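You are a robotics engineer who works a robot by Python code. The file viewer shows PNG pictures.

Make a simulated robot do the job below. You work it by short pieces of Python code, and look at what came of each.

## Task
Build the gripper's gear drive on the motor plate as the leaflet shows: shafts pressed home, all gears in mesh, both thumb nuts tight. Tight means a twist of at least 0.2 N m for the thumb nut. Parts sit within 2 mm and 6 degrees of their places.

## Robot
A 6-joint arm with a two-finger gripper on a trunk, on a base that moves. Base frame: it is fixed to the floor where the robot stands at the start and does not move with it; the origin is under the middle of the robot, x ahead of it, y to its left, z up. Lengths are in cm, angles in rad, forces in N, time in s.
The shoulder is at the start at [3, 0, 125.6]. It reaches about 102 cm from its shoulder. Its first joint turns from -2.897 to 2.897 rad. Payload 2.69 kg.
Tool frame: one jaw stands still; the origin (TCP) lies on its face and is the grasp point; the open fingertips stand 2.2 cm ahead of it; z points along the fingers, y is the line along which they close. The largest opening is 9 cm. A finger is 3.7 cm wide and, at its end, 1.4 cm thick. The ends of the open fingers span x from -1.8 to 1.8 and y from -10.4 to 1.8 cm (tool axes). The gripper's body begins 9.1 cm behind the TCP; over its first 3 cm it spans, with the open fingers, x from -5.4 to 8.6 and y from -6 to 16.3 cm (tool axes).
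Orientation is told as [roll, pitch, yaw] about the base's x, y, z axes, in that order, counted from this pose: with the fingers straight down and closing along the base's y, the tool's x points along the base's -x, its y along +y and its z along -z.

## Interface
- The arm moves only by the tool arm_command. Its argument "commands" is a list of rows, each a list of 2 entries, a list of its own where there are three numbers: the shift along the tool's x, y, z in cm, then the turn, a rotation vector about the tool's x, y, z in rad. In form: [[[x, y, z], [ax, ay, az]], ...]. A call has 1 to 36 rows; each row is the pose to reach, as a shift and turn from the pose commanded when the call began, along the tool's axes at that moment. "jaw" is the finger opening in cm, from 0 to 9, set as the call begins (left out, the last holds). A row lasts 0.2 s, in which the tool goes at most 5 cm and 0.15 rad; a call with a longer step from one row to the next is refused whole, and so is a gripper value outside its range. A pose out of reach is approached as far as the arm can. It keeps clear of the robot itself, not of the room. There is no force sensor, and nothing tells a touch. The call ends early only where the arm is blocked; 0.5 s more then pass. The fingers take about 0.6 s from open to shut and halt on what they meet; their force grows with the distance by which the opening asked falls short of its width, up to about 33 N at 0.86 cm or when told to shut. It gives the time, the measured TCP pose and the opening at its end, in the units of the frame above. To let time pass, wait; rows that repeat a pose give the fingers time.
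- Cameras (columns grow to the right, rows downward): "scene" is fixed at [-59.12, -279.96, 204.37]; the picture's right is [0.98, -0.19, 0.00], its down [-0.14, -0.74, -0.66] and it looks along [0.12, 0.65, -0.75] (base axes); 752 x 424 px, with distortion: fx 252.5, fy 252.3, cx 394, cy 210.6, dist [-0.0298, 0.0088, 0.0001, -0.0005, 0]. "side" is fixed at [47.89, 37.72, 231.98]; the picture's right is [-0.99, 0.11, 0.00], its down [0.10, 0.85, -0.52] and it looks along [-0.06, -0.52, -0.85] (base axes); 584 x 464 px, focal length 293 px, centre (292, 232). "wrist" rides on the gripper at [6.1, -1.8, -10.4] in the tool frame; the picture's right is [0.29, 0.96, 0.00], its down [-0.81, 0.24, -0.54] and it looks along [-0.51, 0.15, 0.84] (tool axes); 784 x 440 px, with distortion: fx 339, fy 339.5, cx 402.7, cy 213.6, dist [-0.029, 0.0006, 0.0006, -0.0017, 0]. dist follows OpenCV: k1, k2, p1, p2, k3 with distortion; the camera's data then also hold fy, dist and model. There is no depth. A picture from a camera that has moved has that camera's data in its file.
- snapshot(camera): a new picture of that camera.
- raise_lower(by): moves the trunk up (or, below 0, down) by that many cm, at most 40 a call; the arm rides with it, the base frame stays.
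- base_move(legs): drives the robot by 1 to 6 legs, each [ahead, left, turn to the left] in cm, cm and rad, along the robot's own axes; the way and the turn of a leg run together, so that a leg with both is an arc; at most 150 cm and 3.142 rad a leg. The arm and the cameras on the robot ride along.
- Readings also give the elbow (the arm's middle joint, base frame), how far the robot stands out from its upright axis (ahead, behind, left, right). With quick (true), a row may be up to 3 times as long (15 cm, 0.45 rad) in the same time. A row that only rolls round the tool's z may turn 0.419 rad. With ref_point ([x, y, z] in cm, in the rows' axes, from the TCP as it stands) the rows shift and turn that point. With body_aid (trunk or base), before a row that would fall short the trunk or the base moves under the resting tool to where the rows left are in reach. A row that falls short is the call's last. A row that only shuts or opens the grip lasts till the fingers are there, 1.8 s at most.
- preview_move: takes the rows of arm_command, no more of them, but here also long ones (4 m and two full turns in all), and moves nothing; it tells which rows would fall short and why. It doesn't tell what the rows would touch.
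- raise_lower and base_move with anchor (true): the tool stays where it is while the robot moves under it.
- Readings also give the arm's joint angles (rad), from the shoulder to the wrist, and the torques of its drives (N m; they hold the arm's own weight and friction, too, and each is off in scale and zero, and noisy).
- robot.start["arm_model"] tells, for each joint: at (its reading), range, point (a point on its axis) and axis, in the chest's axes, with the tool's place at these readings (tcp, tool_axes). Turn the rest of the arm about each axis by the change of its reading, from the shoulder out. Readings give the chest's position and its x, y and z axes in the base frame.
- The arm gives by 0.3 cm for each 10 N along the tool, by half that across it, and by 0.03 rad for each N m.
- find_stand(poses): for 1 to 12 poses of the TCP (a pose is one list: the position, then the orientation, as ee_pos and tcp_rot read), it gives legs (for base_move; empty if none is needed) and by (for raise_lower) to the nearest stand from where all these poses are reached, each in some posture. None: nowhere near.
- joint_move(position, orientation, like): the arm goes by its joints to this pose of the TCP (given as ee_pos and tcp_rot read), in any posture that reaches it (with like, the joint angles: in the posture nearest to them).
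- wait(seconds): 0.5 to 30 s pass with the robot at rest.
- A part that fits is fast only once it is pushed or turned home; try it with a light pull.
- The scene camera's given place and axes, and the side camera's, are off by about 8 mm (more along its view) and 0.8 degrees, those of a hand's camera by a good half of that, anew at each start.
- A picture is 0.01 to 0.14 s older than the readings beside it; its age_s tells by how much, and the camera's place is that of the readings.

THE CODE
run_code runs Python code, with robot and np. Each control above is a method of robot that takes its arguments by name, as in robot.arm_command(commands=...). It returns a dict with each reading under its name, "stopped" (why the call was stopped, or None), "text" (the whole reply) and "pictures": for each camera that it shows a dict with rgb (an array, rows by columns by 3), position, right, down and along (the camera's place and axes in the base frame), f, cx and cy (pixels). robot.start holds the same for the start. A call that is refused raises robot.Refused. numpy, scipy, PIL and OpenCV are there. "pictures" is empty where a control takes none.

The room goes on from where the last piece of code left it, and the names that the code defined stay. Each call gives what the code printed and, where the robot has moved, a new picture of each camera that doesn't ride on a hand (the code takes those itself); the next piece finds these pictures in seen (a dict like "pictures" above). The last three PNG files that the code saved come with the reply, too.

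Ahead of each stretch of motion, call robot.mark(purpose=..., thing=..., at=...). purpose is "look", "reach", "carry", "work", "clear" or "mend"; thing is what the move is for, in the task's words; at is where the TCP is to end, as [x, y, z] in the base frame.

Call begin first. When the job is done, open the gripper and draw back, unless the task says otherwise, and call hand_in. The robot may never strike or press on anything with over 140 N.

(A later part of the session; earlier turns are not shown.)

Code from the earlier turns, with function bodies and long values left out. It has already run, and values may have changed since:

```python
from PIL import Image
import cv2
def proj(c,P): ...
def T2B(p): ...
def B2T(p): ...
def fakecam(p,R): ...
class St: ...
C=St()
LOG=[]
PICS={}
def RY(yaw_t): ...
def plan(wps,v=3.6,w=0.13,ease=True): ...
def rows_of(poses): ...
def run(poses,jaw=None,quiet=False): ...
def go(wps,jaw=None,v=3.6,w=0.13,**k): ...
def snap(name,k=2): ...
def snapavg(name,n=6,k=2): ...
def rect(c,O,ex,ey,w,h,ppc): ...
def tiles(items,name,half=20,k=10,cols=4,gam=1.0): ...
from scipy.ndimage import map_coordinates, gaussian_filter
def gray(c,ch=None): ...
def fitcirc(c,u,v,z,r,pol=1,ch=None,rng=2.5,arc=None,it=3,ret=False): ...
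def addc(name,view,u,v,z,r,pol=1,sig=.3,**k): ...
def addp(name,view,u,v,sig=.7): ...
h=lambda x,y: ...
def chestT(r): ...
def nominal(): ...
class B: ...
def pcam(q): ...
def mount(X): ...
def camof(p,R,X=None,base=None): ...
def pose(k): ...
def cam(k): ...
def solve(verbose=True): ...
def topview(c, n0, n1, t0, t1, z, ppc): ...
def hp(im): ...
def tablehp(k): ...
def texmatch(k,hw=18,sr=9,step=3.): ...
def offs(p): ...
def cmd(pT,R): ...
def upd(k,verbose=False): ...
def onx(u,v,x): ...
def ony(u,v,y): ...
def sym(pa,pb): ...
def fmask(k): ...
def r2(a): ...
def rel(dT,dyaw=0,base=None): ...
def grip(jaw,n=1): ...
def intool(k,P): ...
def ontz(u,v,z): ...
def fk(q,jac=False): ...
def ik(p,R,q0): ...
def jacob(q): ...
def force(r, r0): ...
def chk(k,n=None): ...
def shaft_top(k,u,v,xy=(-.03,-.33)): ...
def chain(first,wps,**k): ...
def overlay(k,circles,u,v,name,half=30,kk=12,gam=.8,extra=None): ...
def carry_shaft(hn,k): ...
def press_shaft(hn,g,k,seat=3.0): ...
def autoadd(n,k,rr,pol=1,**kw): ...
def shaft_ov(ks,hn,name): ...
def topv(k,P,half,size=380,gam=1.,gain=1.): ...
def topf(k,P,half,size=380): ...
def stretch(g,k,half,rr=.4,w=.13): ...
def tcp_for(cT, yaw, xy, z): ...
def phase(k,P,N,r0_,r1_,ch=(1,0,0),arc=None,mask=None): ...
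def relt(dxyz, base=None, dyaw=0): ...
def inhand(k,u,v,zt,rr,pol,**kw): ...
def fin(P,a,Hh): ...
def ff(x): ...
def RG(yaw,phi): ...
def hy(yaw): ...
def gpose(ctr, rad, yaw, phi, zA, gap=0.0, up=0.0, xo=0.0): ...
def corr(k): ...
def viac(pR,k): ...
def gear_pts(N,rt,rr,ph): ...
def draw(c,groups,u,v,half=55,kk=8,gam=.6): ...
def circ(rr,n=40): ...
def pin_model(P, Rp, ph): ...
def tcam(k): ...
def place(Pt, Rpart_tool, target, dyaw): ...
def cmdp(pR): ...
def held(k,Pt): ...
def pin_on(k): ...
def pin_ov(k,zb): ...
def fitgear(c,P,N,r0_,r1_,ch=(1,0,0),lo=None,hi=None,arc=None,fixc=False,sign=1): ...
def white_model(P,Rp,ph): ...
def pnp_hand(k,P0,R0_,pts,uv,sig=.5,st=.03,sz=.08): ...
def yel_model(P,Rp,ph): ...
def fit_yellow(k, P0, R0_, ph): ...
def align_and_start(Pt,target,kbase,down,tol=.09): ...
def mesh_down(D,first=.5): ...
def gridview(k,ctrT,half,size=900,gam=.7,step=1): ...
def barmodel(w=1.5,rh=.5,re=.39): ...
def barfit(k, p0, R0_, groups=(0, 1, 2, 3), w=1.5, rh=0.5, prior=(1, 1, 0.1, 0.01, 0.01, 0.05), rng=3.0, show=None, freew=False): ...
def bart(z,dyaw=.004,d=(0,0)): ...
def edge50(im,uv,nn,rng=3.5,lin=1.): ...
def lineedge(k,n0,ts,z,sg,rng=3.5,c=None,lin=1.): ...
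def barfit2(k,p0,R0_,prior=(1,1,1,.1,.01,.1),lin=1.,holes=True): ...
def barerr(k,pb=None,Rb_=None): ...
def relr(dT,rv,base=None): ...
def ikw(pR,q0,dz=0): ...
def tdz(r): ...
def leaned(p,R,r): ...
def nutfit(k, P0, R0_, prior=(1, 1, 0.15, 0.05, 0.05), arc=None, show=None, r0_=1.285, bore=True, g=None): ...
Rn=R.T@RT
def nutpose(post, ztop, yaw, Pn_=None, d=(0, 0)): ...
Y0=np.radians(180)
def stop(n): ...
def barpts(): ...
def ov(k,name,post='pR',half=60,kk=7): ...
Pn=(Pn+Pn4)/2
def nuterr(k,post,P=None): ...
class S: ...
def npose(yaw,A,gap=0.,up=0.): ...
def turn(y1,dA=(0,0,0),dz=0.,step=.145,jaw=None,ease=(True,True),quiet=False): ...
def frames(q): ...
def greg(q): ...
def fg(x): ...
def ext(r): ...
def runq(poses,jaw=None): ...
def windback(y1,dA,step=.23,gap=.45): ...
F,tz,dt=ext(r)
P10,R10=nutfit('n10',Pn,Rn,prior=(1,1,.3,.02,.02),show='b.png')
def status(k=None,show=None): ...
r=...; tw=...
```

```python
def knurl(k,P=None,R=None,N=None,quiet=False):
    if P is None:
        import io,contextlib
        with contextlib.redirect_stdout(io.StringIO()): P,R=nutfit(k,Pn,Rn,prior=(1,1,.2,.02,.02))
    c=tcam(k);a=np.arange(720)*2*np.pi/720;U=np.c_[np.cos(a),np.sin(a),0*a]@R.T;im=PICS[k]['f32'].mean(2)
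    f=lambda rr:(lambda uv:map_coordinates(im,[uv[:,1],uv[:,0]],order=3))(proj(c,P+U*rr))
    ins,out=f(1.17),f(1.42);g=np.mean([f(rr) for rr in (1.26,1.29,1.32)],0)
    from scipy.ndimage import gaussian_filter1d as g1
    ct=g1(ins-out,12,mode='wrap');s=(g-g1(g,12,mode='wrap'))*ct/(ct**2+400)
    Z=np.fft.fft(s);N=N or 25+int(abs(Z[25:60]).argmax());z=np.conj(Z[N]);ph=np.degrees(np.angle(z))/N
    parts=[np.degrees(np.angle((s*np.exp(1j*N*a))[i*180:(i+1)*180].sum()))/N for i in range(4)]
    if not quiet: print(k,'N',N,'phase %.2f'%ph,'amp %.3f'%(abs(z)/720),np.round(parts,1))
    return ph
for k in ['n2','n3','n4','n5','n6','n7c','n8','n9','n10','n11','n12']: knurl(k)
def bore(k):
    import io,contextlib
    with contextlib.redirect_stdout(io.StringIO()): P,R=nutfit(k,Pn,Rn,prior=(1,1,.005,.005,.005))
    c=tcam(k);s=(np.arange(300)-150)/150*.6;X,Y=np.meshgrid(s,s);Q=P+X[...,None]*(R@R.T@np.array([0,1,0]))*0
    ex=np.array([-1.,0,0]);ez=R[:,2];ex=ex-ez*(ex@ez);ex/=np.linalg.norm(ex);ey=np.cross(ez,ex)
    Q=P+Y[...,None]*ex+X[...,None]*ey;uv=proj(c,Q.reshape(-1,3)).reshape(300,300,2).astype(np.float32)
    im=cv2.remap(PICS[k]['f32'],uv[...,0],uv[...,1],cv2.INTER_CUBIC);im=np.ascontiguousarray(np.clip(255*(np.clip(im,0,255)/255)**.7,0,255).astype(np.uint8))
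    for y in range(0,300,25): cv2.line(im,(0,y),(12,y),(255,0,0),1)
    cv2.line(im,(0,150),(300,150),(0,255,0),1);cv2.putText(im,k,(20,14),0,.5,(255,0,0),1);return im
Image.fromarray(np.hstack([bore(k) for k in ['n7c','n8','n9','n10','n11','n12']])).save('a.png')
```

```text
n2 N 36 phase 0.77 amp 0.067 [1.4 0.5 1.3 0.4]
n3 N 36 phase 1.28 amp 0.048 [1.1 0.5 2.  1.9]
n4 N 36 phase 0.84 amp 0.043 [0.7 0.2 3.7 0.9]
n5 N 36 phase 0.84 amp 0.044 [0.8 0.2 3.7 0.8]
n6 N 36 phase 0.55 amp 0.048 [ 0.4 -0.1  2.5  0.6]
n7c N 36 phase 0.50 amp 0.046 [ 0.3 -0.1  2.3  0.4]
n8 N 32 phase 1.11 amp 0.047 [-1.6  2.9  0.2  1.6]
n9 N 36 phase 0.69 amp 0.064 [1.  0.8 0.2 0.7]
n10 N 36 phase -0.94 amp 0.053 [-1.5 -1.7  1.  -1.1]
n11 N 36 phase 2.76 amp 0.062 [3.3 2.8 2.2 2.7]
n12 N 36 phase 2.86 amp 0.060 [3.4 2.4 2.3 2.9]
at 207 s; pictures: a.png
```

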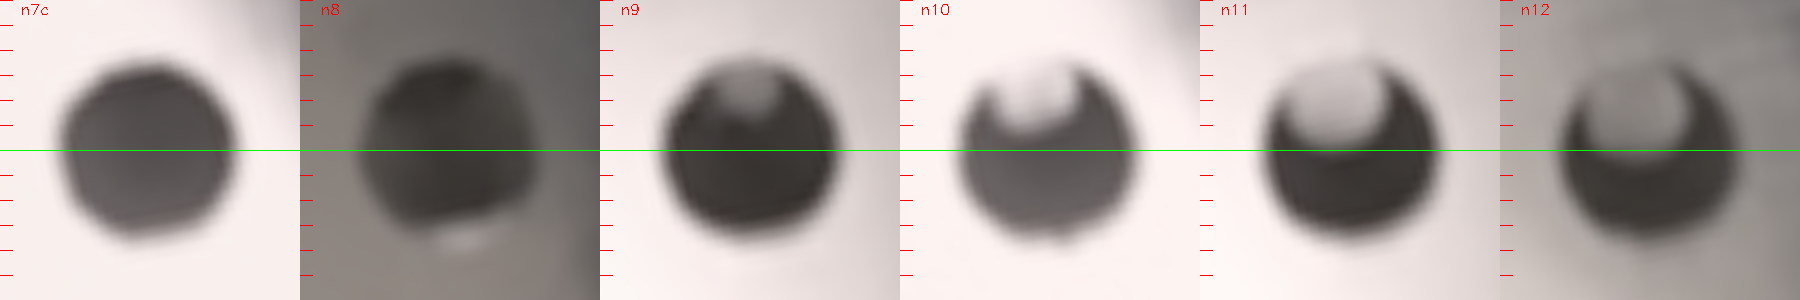

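```python
r=windback(Y0,(0,0,.05))
r=run([npose(Y0,S.A),npose(Y0,S.A)],jaw=2.2)
c=snapavg('n13',k=0);c['contact']=True;ph0=knurl('n13',N=36)
for i,y in enumerate((115,50,-15,-80)):
    r=turn(np.radians(y),dz=-.012);tw=status();k='n14'+'abcd'[i]
    c=snapavg(k,k=0);c['contact']=True;ph=knurl(k,N=36);sl=(ph-ph0+5)%10-5;print('   slip',round(sl,2));ph0=ph
    if tw>.12 or abs(sl)>1.8: break
Image.fromarray(np.hstack([bore(q) for q in ['n11','n12','n13',k]])).save('b.png')
Image.fromarray(PICS[k]['rgb']).resize((1568,880),Image.BICUBIC).save('a.png')
```

```text
t=214.3 meas-cmd [-0.173  0.127  0.047] jaw 3.61 stopped None q7 -2.887
t=215.3 T-pos [ 50.402 -27.505  96.89 ] meas-cmd [-0.078  0.055 -0.113] rot [-0.002  0.006 -0.   ] jaw 2.53 stopped None
   q [-0.047, 0.264, 0.0, 2.26, -0.262, 0.644, -2.885] tau [0.02, -10.25, -1.21, -8.97, -0.32, -0.5, -0.05] chest z 110.7
n13 N 36 phase -2.20 amp 0.053 [-2.4 -3.  -0.8 -2.3]
t=217.5 T-pos [ 49.391 -26.885  96.95 ] meas-cmd [-0.122  0.108 -0.041] rot [ 0.001  0.002 -0.002] jaw 2.53 stopped None
   q [-0.007, 0.305, 0.0, 2.192, -0.087, 0.787, -1.936] tau [1.03, -10.4, -1.24, -8.01, -0.12, 0.0, -0.09] chest z 110.7
   F [-1.614  0.776  0.137] twist 0.00 j7 -0.01
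n14a N 36 phase 0.38 amp 0.039 [ 1.2 -0.1 -1.5  0.2]
   slip 2.58
at 217 s; pictures: scene, side, b.png, a.png
```

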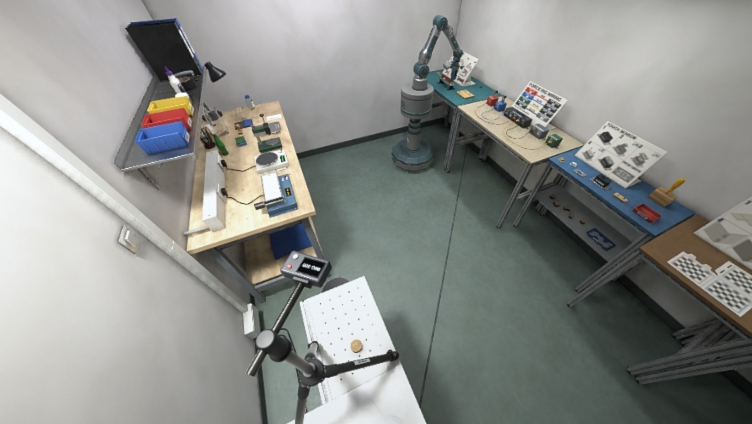

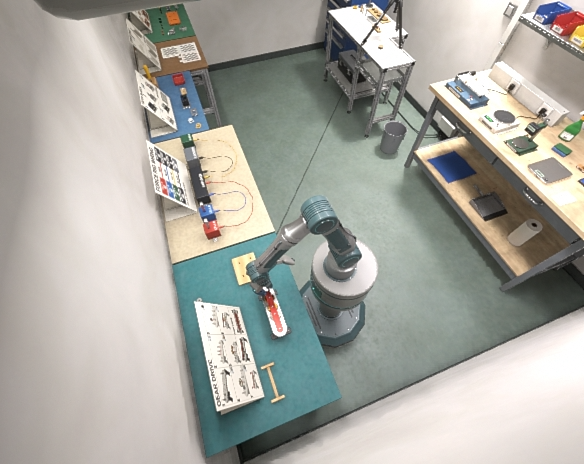

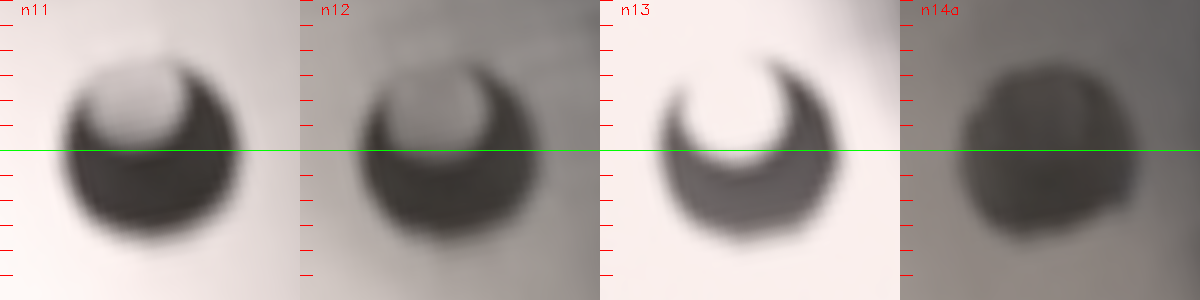

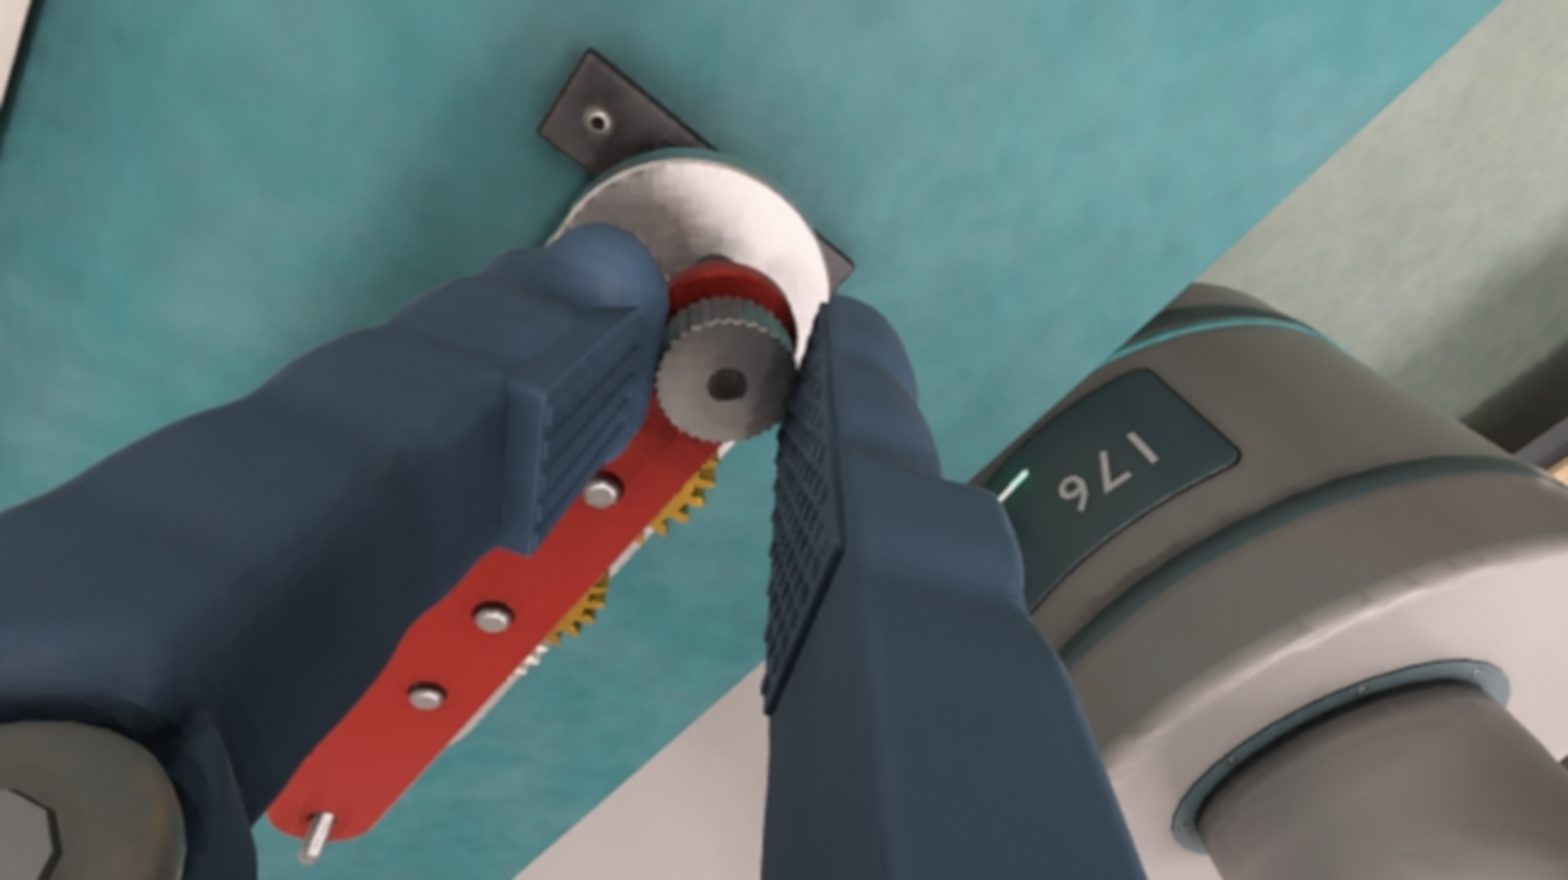

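```python
for i,y in enumerate((60,5,-50)):
    r=turn(np.radians(y),dz=-.012);tw=status();k='n15'+'abcd'[i]
    c=snapavg(k,k=0);c['contact']=True;ph=knurl(k,N=36);sl=(ph-ph0+5)%10-5;print('   slip',round(sl,2));ph0=ph
    if tw>.12 or abs(sl)>2.8: break
Image.fromarray(np.hstack([bore(q) for q in ['n11','n12','n13',k]])).save('b.png')
Image.fromarray(PICS[k]['rgb']).resize((1568,880),Image.BICUBIC).save('a.png')
```

```text
t=219.4 T-pos [ 49.486 -25.91   97.02 ] meas-cmd [-0.032  0.12   0.039] rot [-0.003 -0.001  0.   ] jaw 2.53 stopped None
   q [0.049, 0.302, 0.0, 2.196, 0.101, 0.782, -1.176] tau [1.6, -10.68, -1.39, -6.56, -0.18, 0.26, 0.01] chest z 110.7
   F [0.139 2.344 0.361] twist 0.09 j7 0.09
n15a N 36 phase 0.27 amp 0.025 [-1.1 -1.9 -3.7  1.5]
   slip -0.11
t=221.5 T-pos [ 50.265 -25.422  97.01 ] meas-cmd [-0.045  0.06   0.039] rot [-0.003 -0.002 -0.005] jaw 2.53 stopped None
   q [0.086, 0.265, 0.0, 2.257, 0.255, 0.658, -0.379] tau [0.89, -9.81, -1.36, -5.34, 0.05, 1.04, -0.09] chest z 110.62
   F [ 3.845  0.276 -1.012] twist -0.02 j7 -0.01
n15b N 36 phase 0.72 amp 0.033 [ 3.7  2.2 -0.5 -0. ]
   slip 0.45
t=223.4 T-pos [ 51.161 -25.59   96.88 ] meas-cmd [-0.053  0.226 -0.08 ] rot [-0.005 -0.001 -0.003] jaw 2.46 stopped None
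   q [0.065, 0.225, 0.0, 2.321, 0.227, 0.489, 0.611] tau [1.48, -7.48, -1.57, -5.63, -0.04, 0.41, -0.1] chest z 110.66
   F [2.547 1.27  3.177] twist 0.01 j7 -0.02
n15c N 36 phase 2.16 amp 0.055 [2.9 1.6 1.2 2.3]
   slip 1.43
at 223 s; pictures: scene, side, b.png, a.png
```

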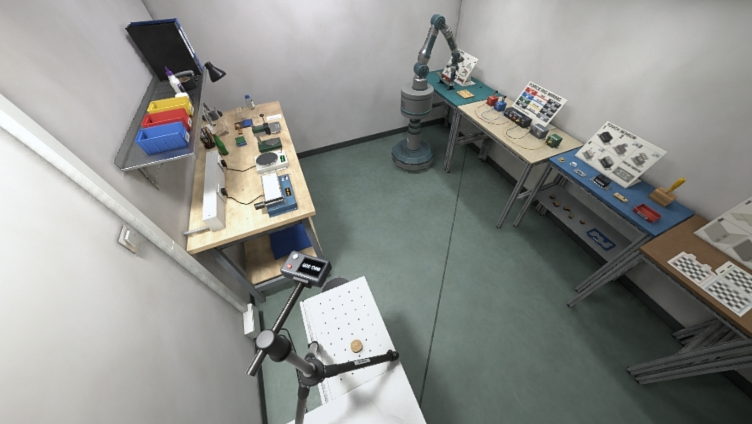

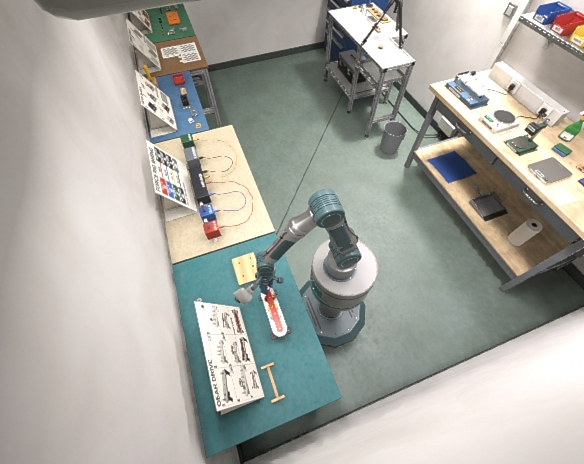

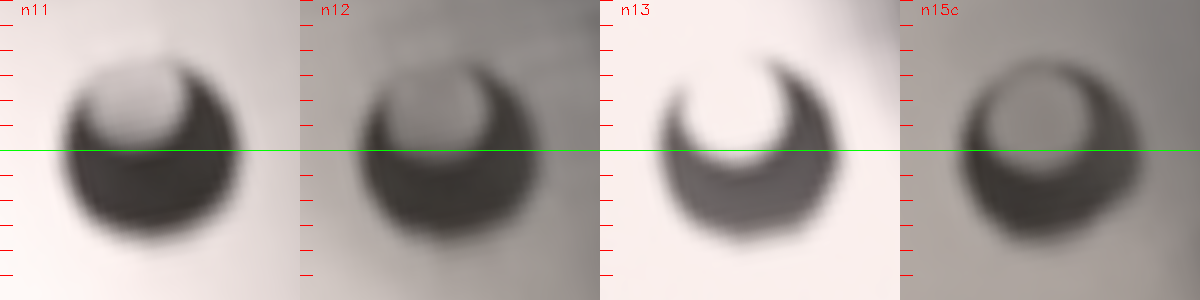

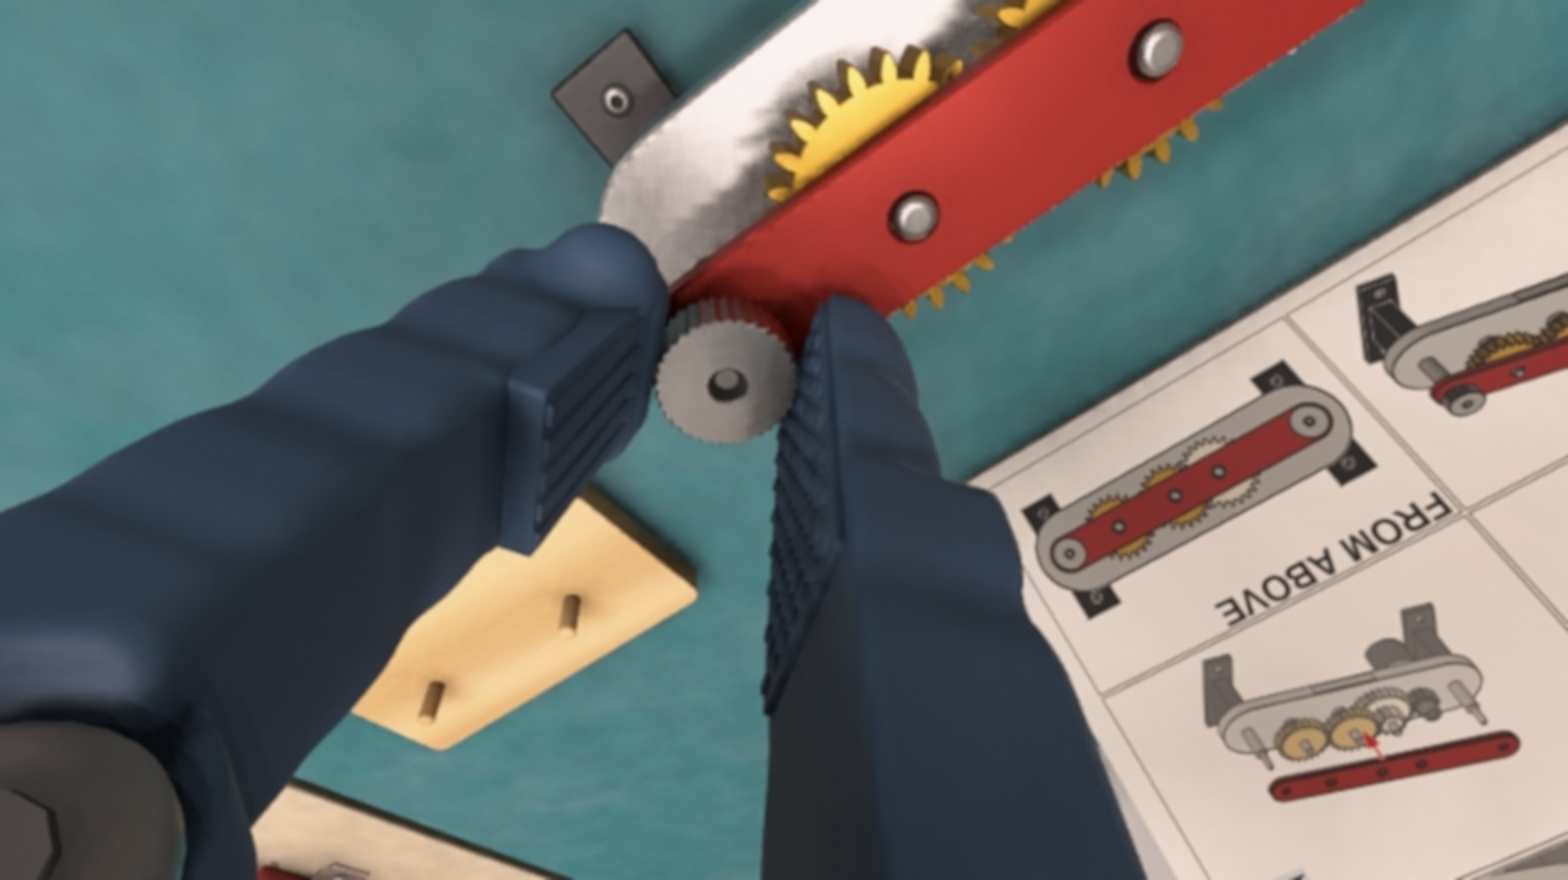

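```python
for i,y in enumerate((-105,-150)):
    r=turn(np.radians(y),dz=-.012);tw=status();k='n16'+'abcd'[i]
    c=snapavg(k,k=0);c['contact']=True;ph=knurl(k,N=36);sl=(ph-ph0+5)%10-5;print('   slip',round(sl,2));ph0=ph
    if tw>.12 or abs(sl)>2.8: break
upd(k);nuterr(k,'pR')
Image.fromarray(np.hstack([bore(q) for q in ['n11','n12','n15c',k]])).save('b.png')
Image.fromarray(PICS[k]['rgb']).resize((1568,880),Image.BICUBIC).save('a.png')
```

```text
t=225.3 T-pos [ 51.427 -26.727  96.92 ] meas-cmd [-0.031  0.022 -0.026] rot [-0.001  0.003  0.003] jaw 2.46 stopped None
   q [0.0, 0.215, 0.0, 2.335, -0.093, 0.44, 1.906] tau [-1.26, -8.52, -1.57, -7.21, 0.22, -0.07, -0.07] chest z 110.66
   F [ 1.021 -2.422  0.715] twist -0.03 j7 0.01
n16a N 36 phase 2.34 amp 0.043 [2.2 1.3 2.  2.9]
   slip 0.19
t=227.1 T-pos [ 50.92  -27.282  96.93 ] meas-cmd [-0.076  0.118 -0.002] rot [-0.001 -0.004 -0.001] jaw 2.46 stopped None
   q [-0.04, 0.236, 0.0, 2.306, -0.269, 0.536, 2.883] tau [1.13, -8.68, -1.27, -6.61, -0.15, 0.5, -0.06] chest z 110.66
   F [1.738 1.838 0.608] twist 0.07 j7 0.02
n16b N 36 phase 2.53 amp 0.061 [3.1 2.4 2.  2.5]
   slip 0.19
n16b matches 30 [-0.108  0.113]
mount [-0.138  0.271  0.469] +- [0.011 0.013 0.039] rot [ 4.446 -2.49  -5.575] +- [0.243 0.233 0.359] off [-0.158 -0.257  0.049] table 85.128 prior rms [0.846 0.621 0.822 0.521 1.008 0.664]
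px rms hand 0.22619530885791275 tex 0.12312410909655114 220 bad [(('s2', 'p17'), array([1.2, 0.5]))]
pose n16b [ 50.932 -27.308  96.918] tilt [-0.169  0.09   2.088]
n16b nut err n,t [ 0.01  -0.031] top z 95.862
at 227 s; pictures: scene, side, b.png, a.png
```

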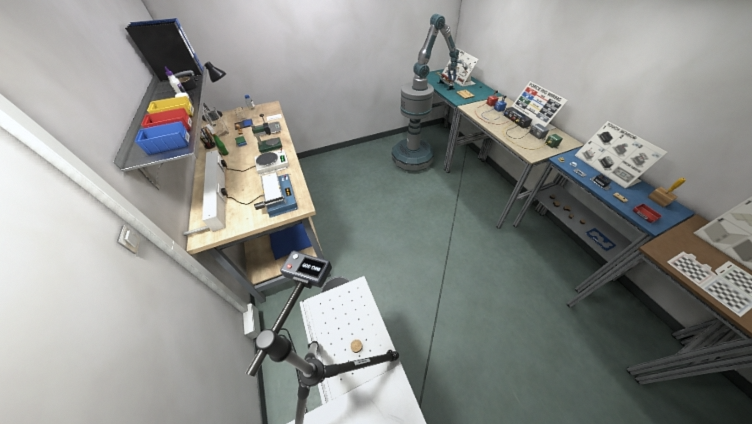

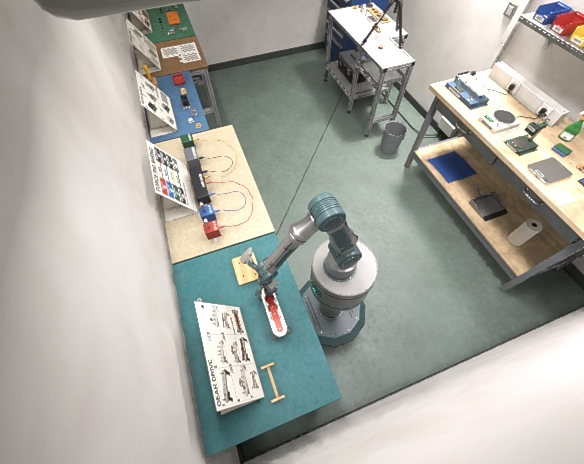

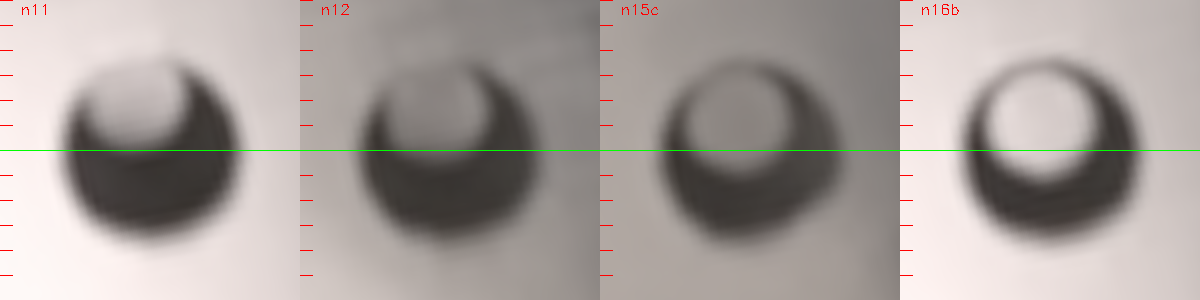

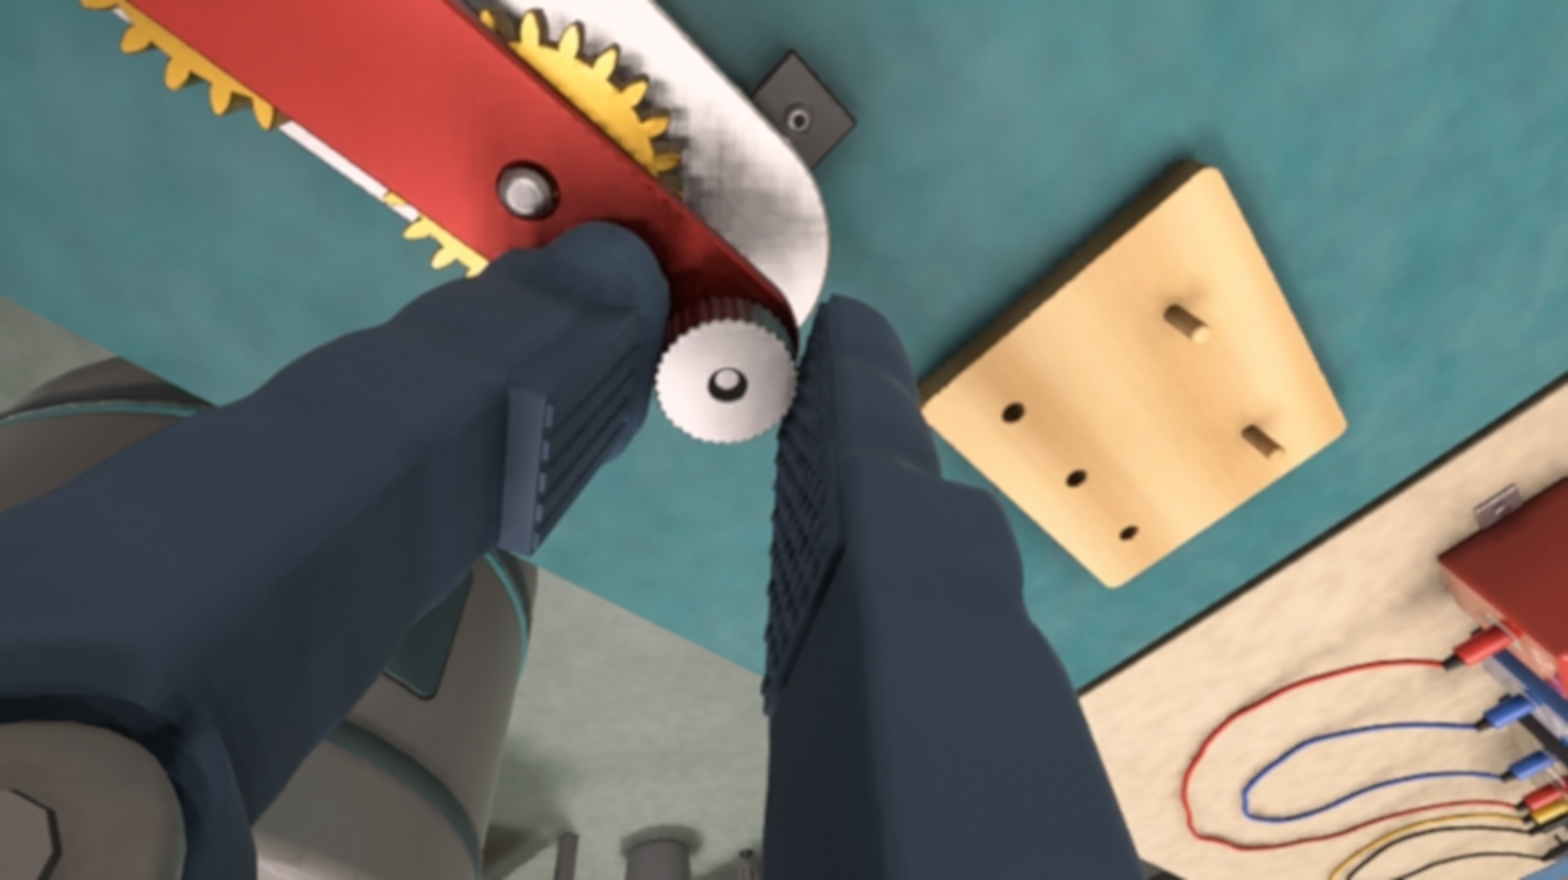

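```python
r=windback(Y0,(0,0,.08))
r=run([npose(Y0,S.A),npose(Y0,S.A)],jaw=2.2)
c=snapavg('n17',k=0);c['contact']=True;ph0=knurl('n17',N=36)
for i,y in enumerate((105,30,-45,-120)):
    r=turn(np.radians(y),dz=-.012);tw=status();k='n18'+'abcd'[i]
    c=snapavg(k,k=0);c['contact']=True;ph=knurl(k,N=36);sl=(ph-ph0+5)%10-5;print('   slip',round(sl,2));ph0=ph
    if tw>.12 or sl>3.2 or sl<-1.5: break
Image.fromarray(np.hstack([bore(q) for q in ['n12','n16b','n17',k]])).save('b.png')
Image.fromarray(PICS[k]['rgb']).resize((1568,880),Image.BICUBIC).save('a.png')
```

```text
t=234.1 meas-cmd [-0.226  0.037 -0.131] jaw 3.59 stopped None q7 -2.885
t=234.9 T-pos [ 50.353 -27.493  97.08 ] meas-cmd [-0.127  0.067  0.069] rot [-0.005 -0.003 -0.004] jaw 2.53 stopped None
   q [-0.051, 0.26, 0.0, 2.265, -0.272, 0.635, -2.871] tau [-0.4, -9.87, -1.55, -6.83, -0.09, 0.31, -0.09] chest z 110.66
n17 N 36 phase 2.67 amp 0.053 [2.6 2.1 3.6 2.5]
t=237.6 T-pos [ 49.263 -26.607  96.94 ] meas-cmd [-0.18   0.218 -0.059] rot [-0.001 -0.004 -0.003] jaw 2.53 stopped None
   q [0.003, 0.305, 0.0, 2.192, -0.054, 0.789, -1.794] tau [1.77, -9.86, -1.46, -7.06, -0.29, 0.95, -0.08] chest z 110.66
   F [ 1.824  2.169 -1.362] twist 0.01 j7 0.00
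n18a N 36 phase 2.64 amp 0.047 [3.6 3.9 2.2 1.4]
   slip -0.03
t=240.2 T-pos [ 49.693 -25.405  96.93 ] meas-cmd [-0.192  0.229 -0.061] rot [0.001 0.003 0.001] jaw 2.53 stopped None
   q [0.079, 0.288, 0.0, 2.222, 0.202, 0.731, -0.766] tau [0.64, -9.93, -1.35, -6.93, -0.06, 0.07, -0.02] chest z 110.66
   F [-0.308  1.533  1.205] twist 0.05 j7 0.06
n18b N 36 phase 0.26 amp 0.033 [ 2.5  1.3  1.8 -0.8]
   slip -2.38
at 240 s; pictures: scene, side, b.png, a.png
```

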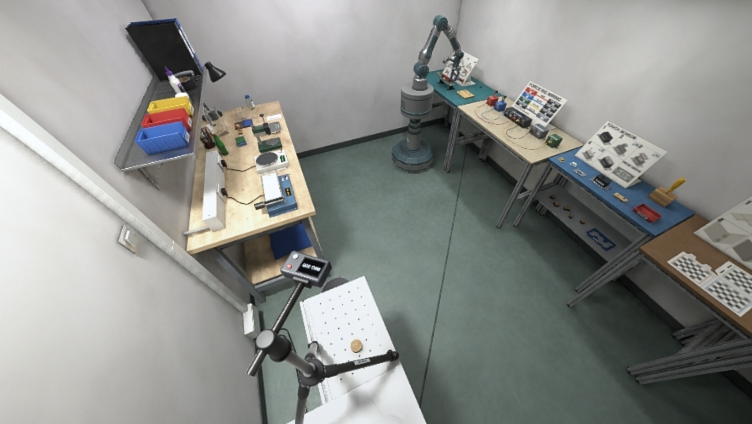

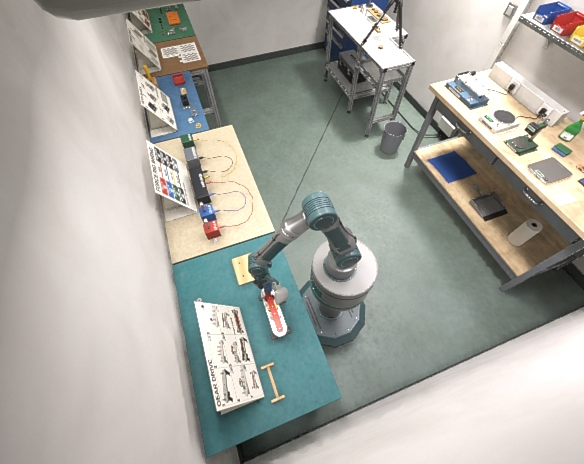

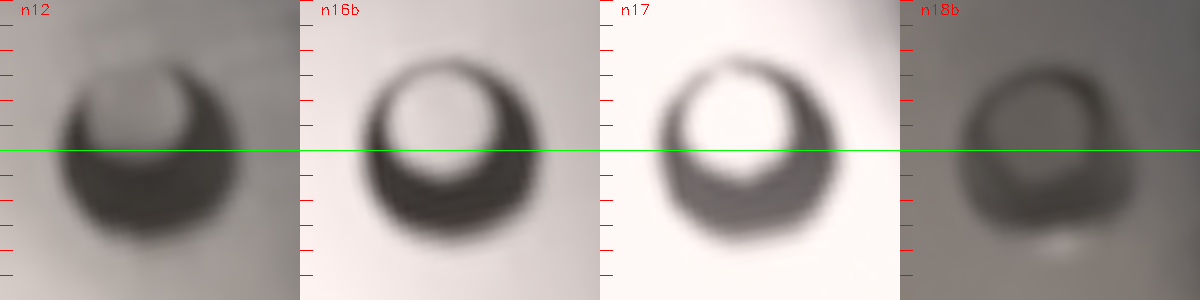

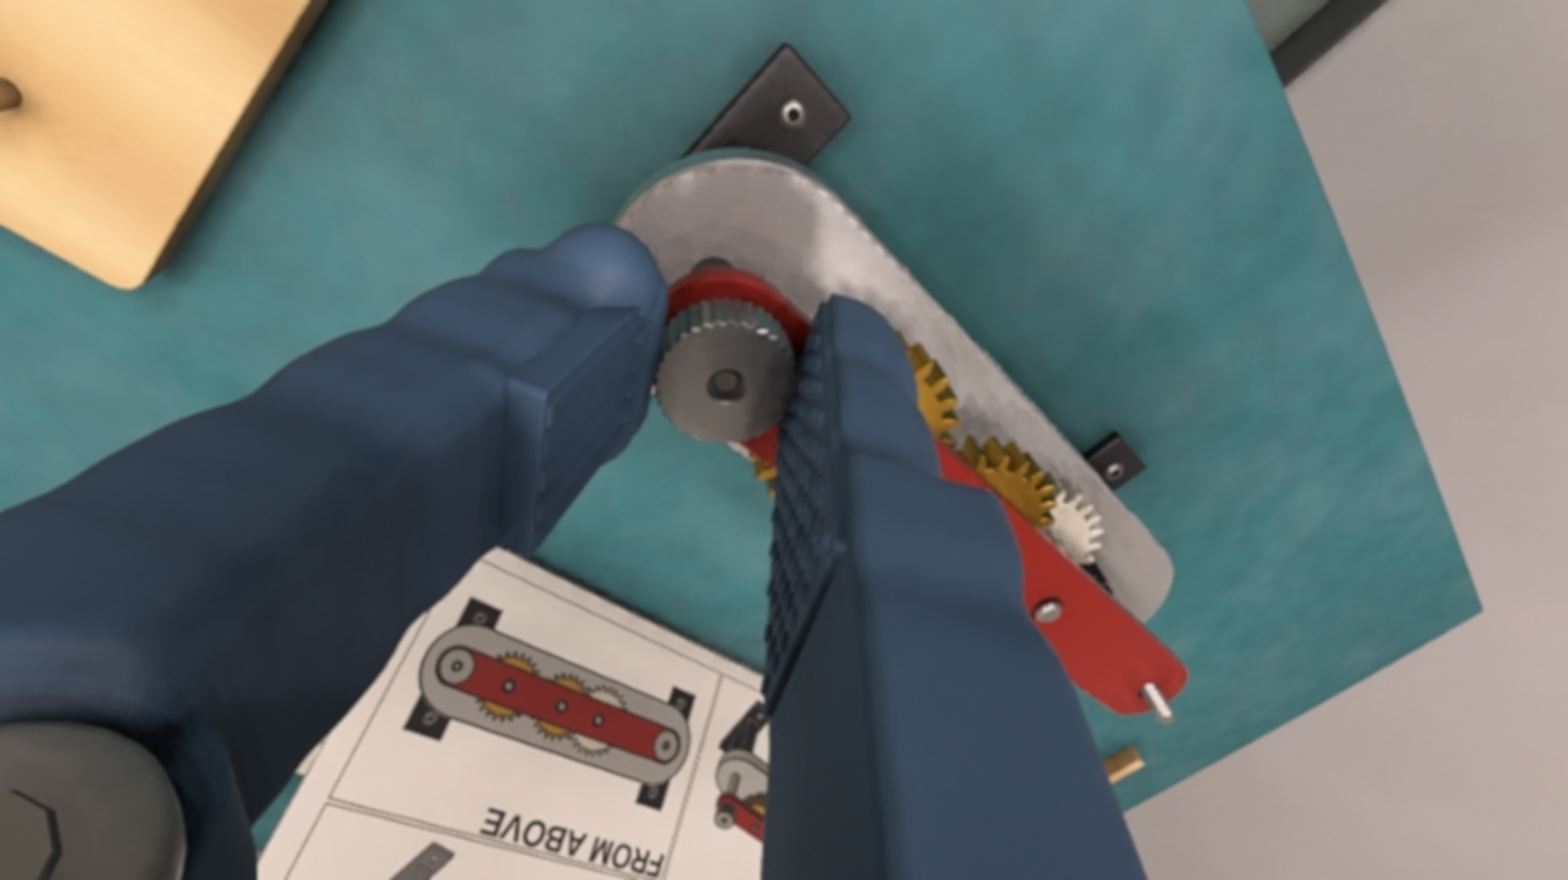

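```python
import io,contextlib
def unwrap(k,H=110):
    with contextlib.redirect_stdout(io.StringIO()): P,R=nutfit(k,Pn,Rn,prior=(1,1,.005,.005,.005))
    c=tcam(k);ex=np.array([1.,0,0]);ez=R[:,2];ex=ex-ez*(ex@ez);ex/=np.linalg.norm(ex);ey=np.cross(ez,ex)
    a=np.radians(np.arange(-60,60,.1));z=np.linspace(-1.25,.25,H);A,Z=np.meshgrid(a,z)
    Q=P+1.28*(np.cos(A)[...,None]*ex+np.sin(A)[...,None]*ey)+Z[...,None]*ez;uv=proj(c,Q.reshape(-1,3)).reshape(H,-1,2).astype(np.float32)
    im=cv2.remap(PICS[k]['f32'],uv[...,0],uv[...,1],cv2.INTER_CUBIC);im=np.ascontiguousarray(np.clip(255*(np.clip(im,0,255)/200)**.8,0,255).astype(np.uint8))
    for x in range(0,1200,100): cv2.line(im,(x,0),(x,12),(255,255,0),1)
    cv2.putText(im,k,(20,30),0,.5,(255,255,0),1);return im
r=turn(np.radians(5),dz=-.004);tw=status()
c=snapavg('n19',k=0);c['contact']=True;knurl('n19',N=36)
Image.fromarray(np.vstack([unwrap(q) for q in ['n13','n14a','n15a','n15b','n15c','n16b','n17','n18a','n18b','n19']])).save('a.png')
```

```text
t=241.4 T-pos [ 50.12  -25.427  97.   ] meas-cmd [-0.191  0.054  0.013] rot [-0.001  0.004  0.003] jaw 2.5 stopped None
   q [0.087, 0.267, 0.0, 2.253, 0.253, 0.667, -0.382] tau [0.77, -9.79, -1.52, -7.1, 0.16, -0.24, -0.13] chest z 110.66
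   F [-1.302  0.508  1.828] twist -0.01 j7 -0.05
n19 N 36 phase 3.20 amp 0.048 [4.4 2.7 3.4 2.7]
at 241 s; pictures: scene, side, a.png
```

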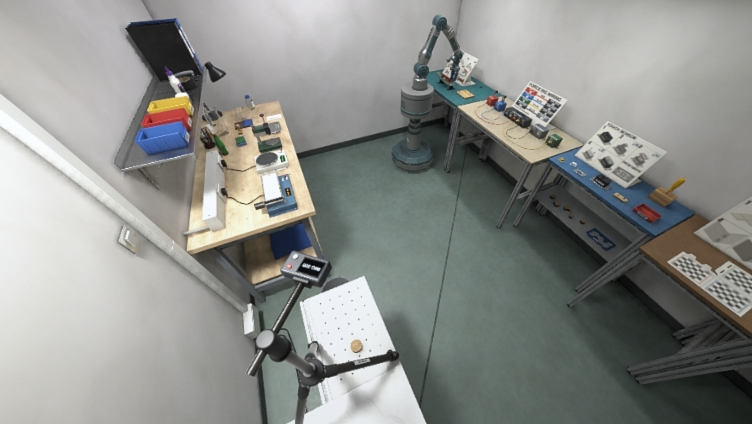

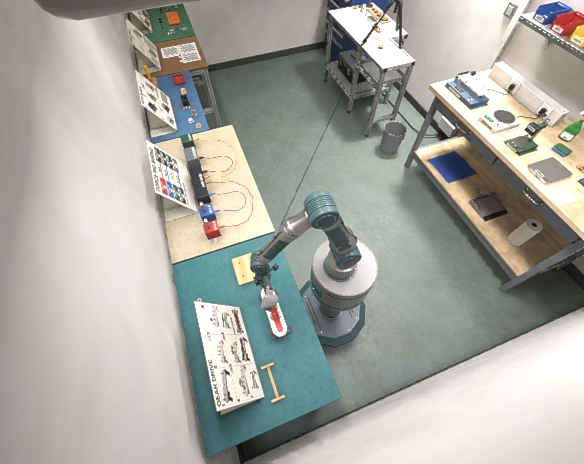

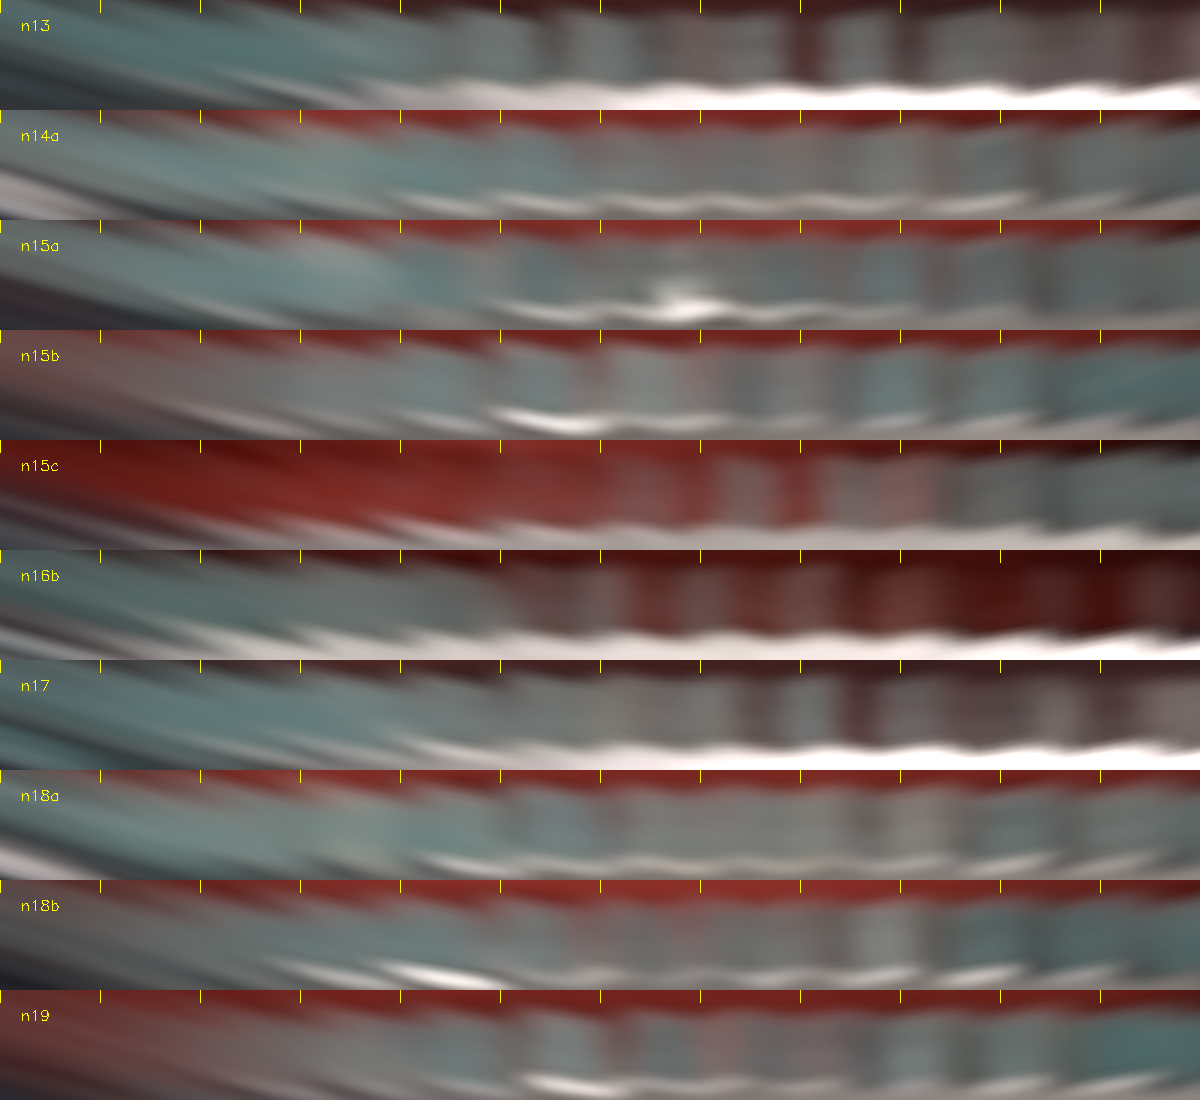

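```python
ph0=knurl('n19',N=36)
for i,y in enumerate((-50,-105,-150)):
    r=turn(np.radians(y),dz=-.008);tw=status();k='n20'+'abcd'[i]
    c=snapavg(k,k=0);c['contact']=True;ph=knurl(k,N=36);sl=(ph-ph0+5)%10-5;print('   slip',round(sl,2));ph0=ph
    if tw>.12 or sl>2.8 or sl<-1.8: break
Image.fromarray(np.hstack([bore(q) for q in ['n16b','n18b','n19',k]])).save('b.png')
Image.fromarray(PICS[k]['rgb']).resize((1568,880),Image.BICUBIC).save('a.png')
```

```text
n19 N 36 phase 3.20 amp 0.048 [4.4 2.7 3.4 2.7]
t=243.4 T-pos [ 51.195 -25.743  97.01 ] meas-cmd [-0.019  0.073  0.03 ] rot [-0.001 -0.003 -0.001] jaw 2.5 stopped None
   q [0.066, 0.223, 0.0, 2.321, 0.236, 0.49, 0.602] tau [0.07, -8.83, -1.51, -6.8, 0.0, 0.07, -0.04] chest z 110.66
   F [1.203 0.375 0.78 ] twist 0.03 j7 0.04
n20a N 36 phase 3.27 amp 0.053 [4.  2.8 2.3 3.4]
   slip 0.07
t=245.6 T-pos [ 51.476 -26.656  96.96 ] meas-cmd [ 0.017  0.092 -0.01 ] rot [-0.002 -0.002 -0.003] jaw 2.5 stopped None
   q [0.0, 0.211, 0.0, 2.339, -0.094, 0.435, 1.915] tau [0.68, -8.83, -1.24, -5.51, -0.09, 0.51, -0.1] chest z 110.65
   F [3.484 1.161 0.241] twist 0.01 j7 -0.02
n20b N 36 phase -3.15 amp 0.039 [-3.5 -4.9 -0.9 -3.1]
   slip 3.58
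at 246 s; pictures: scene, side, b.png, a.png
```

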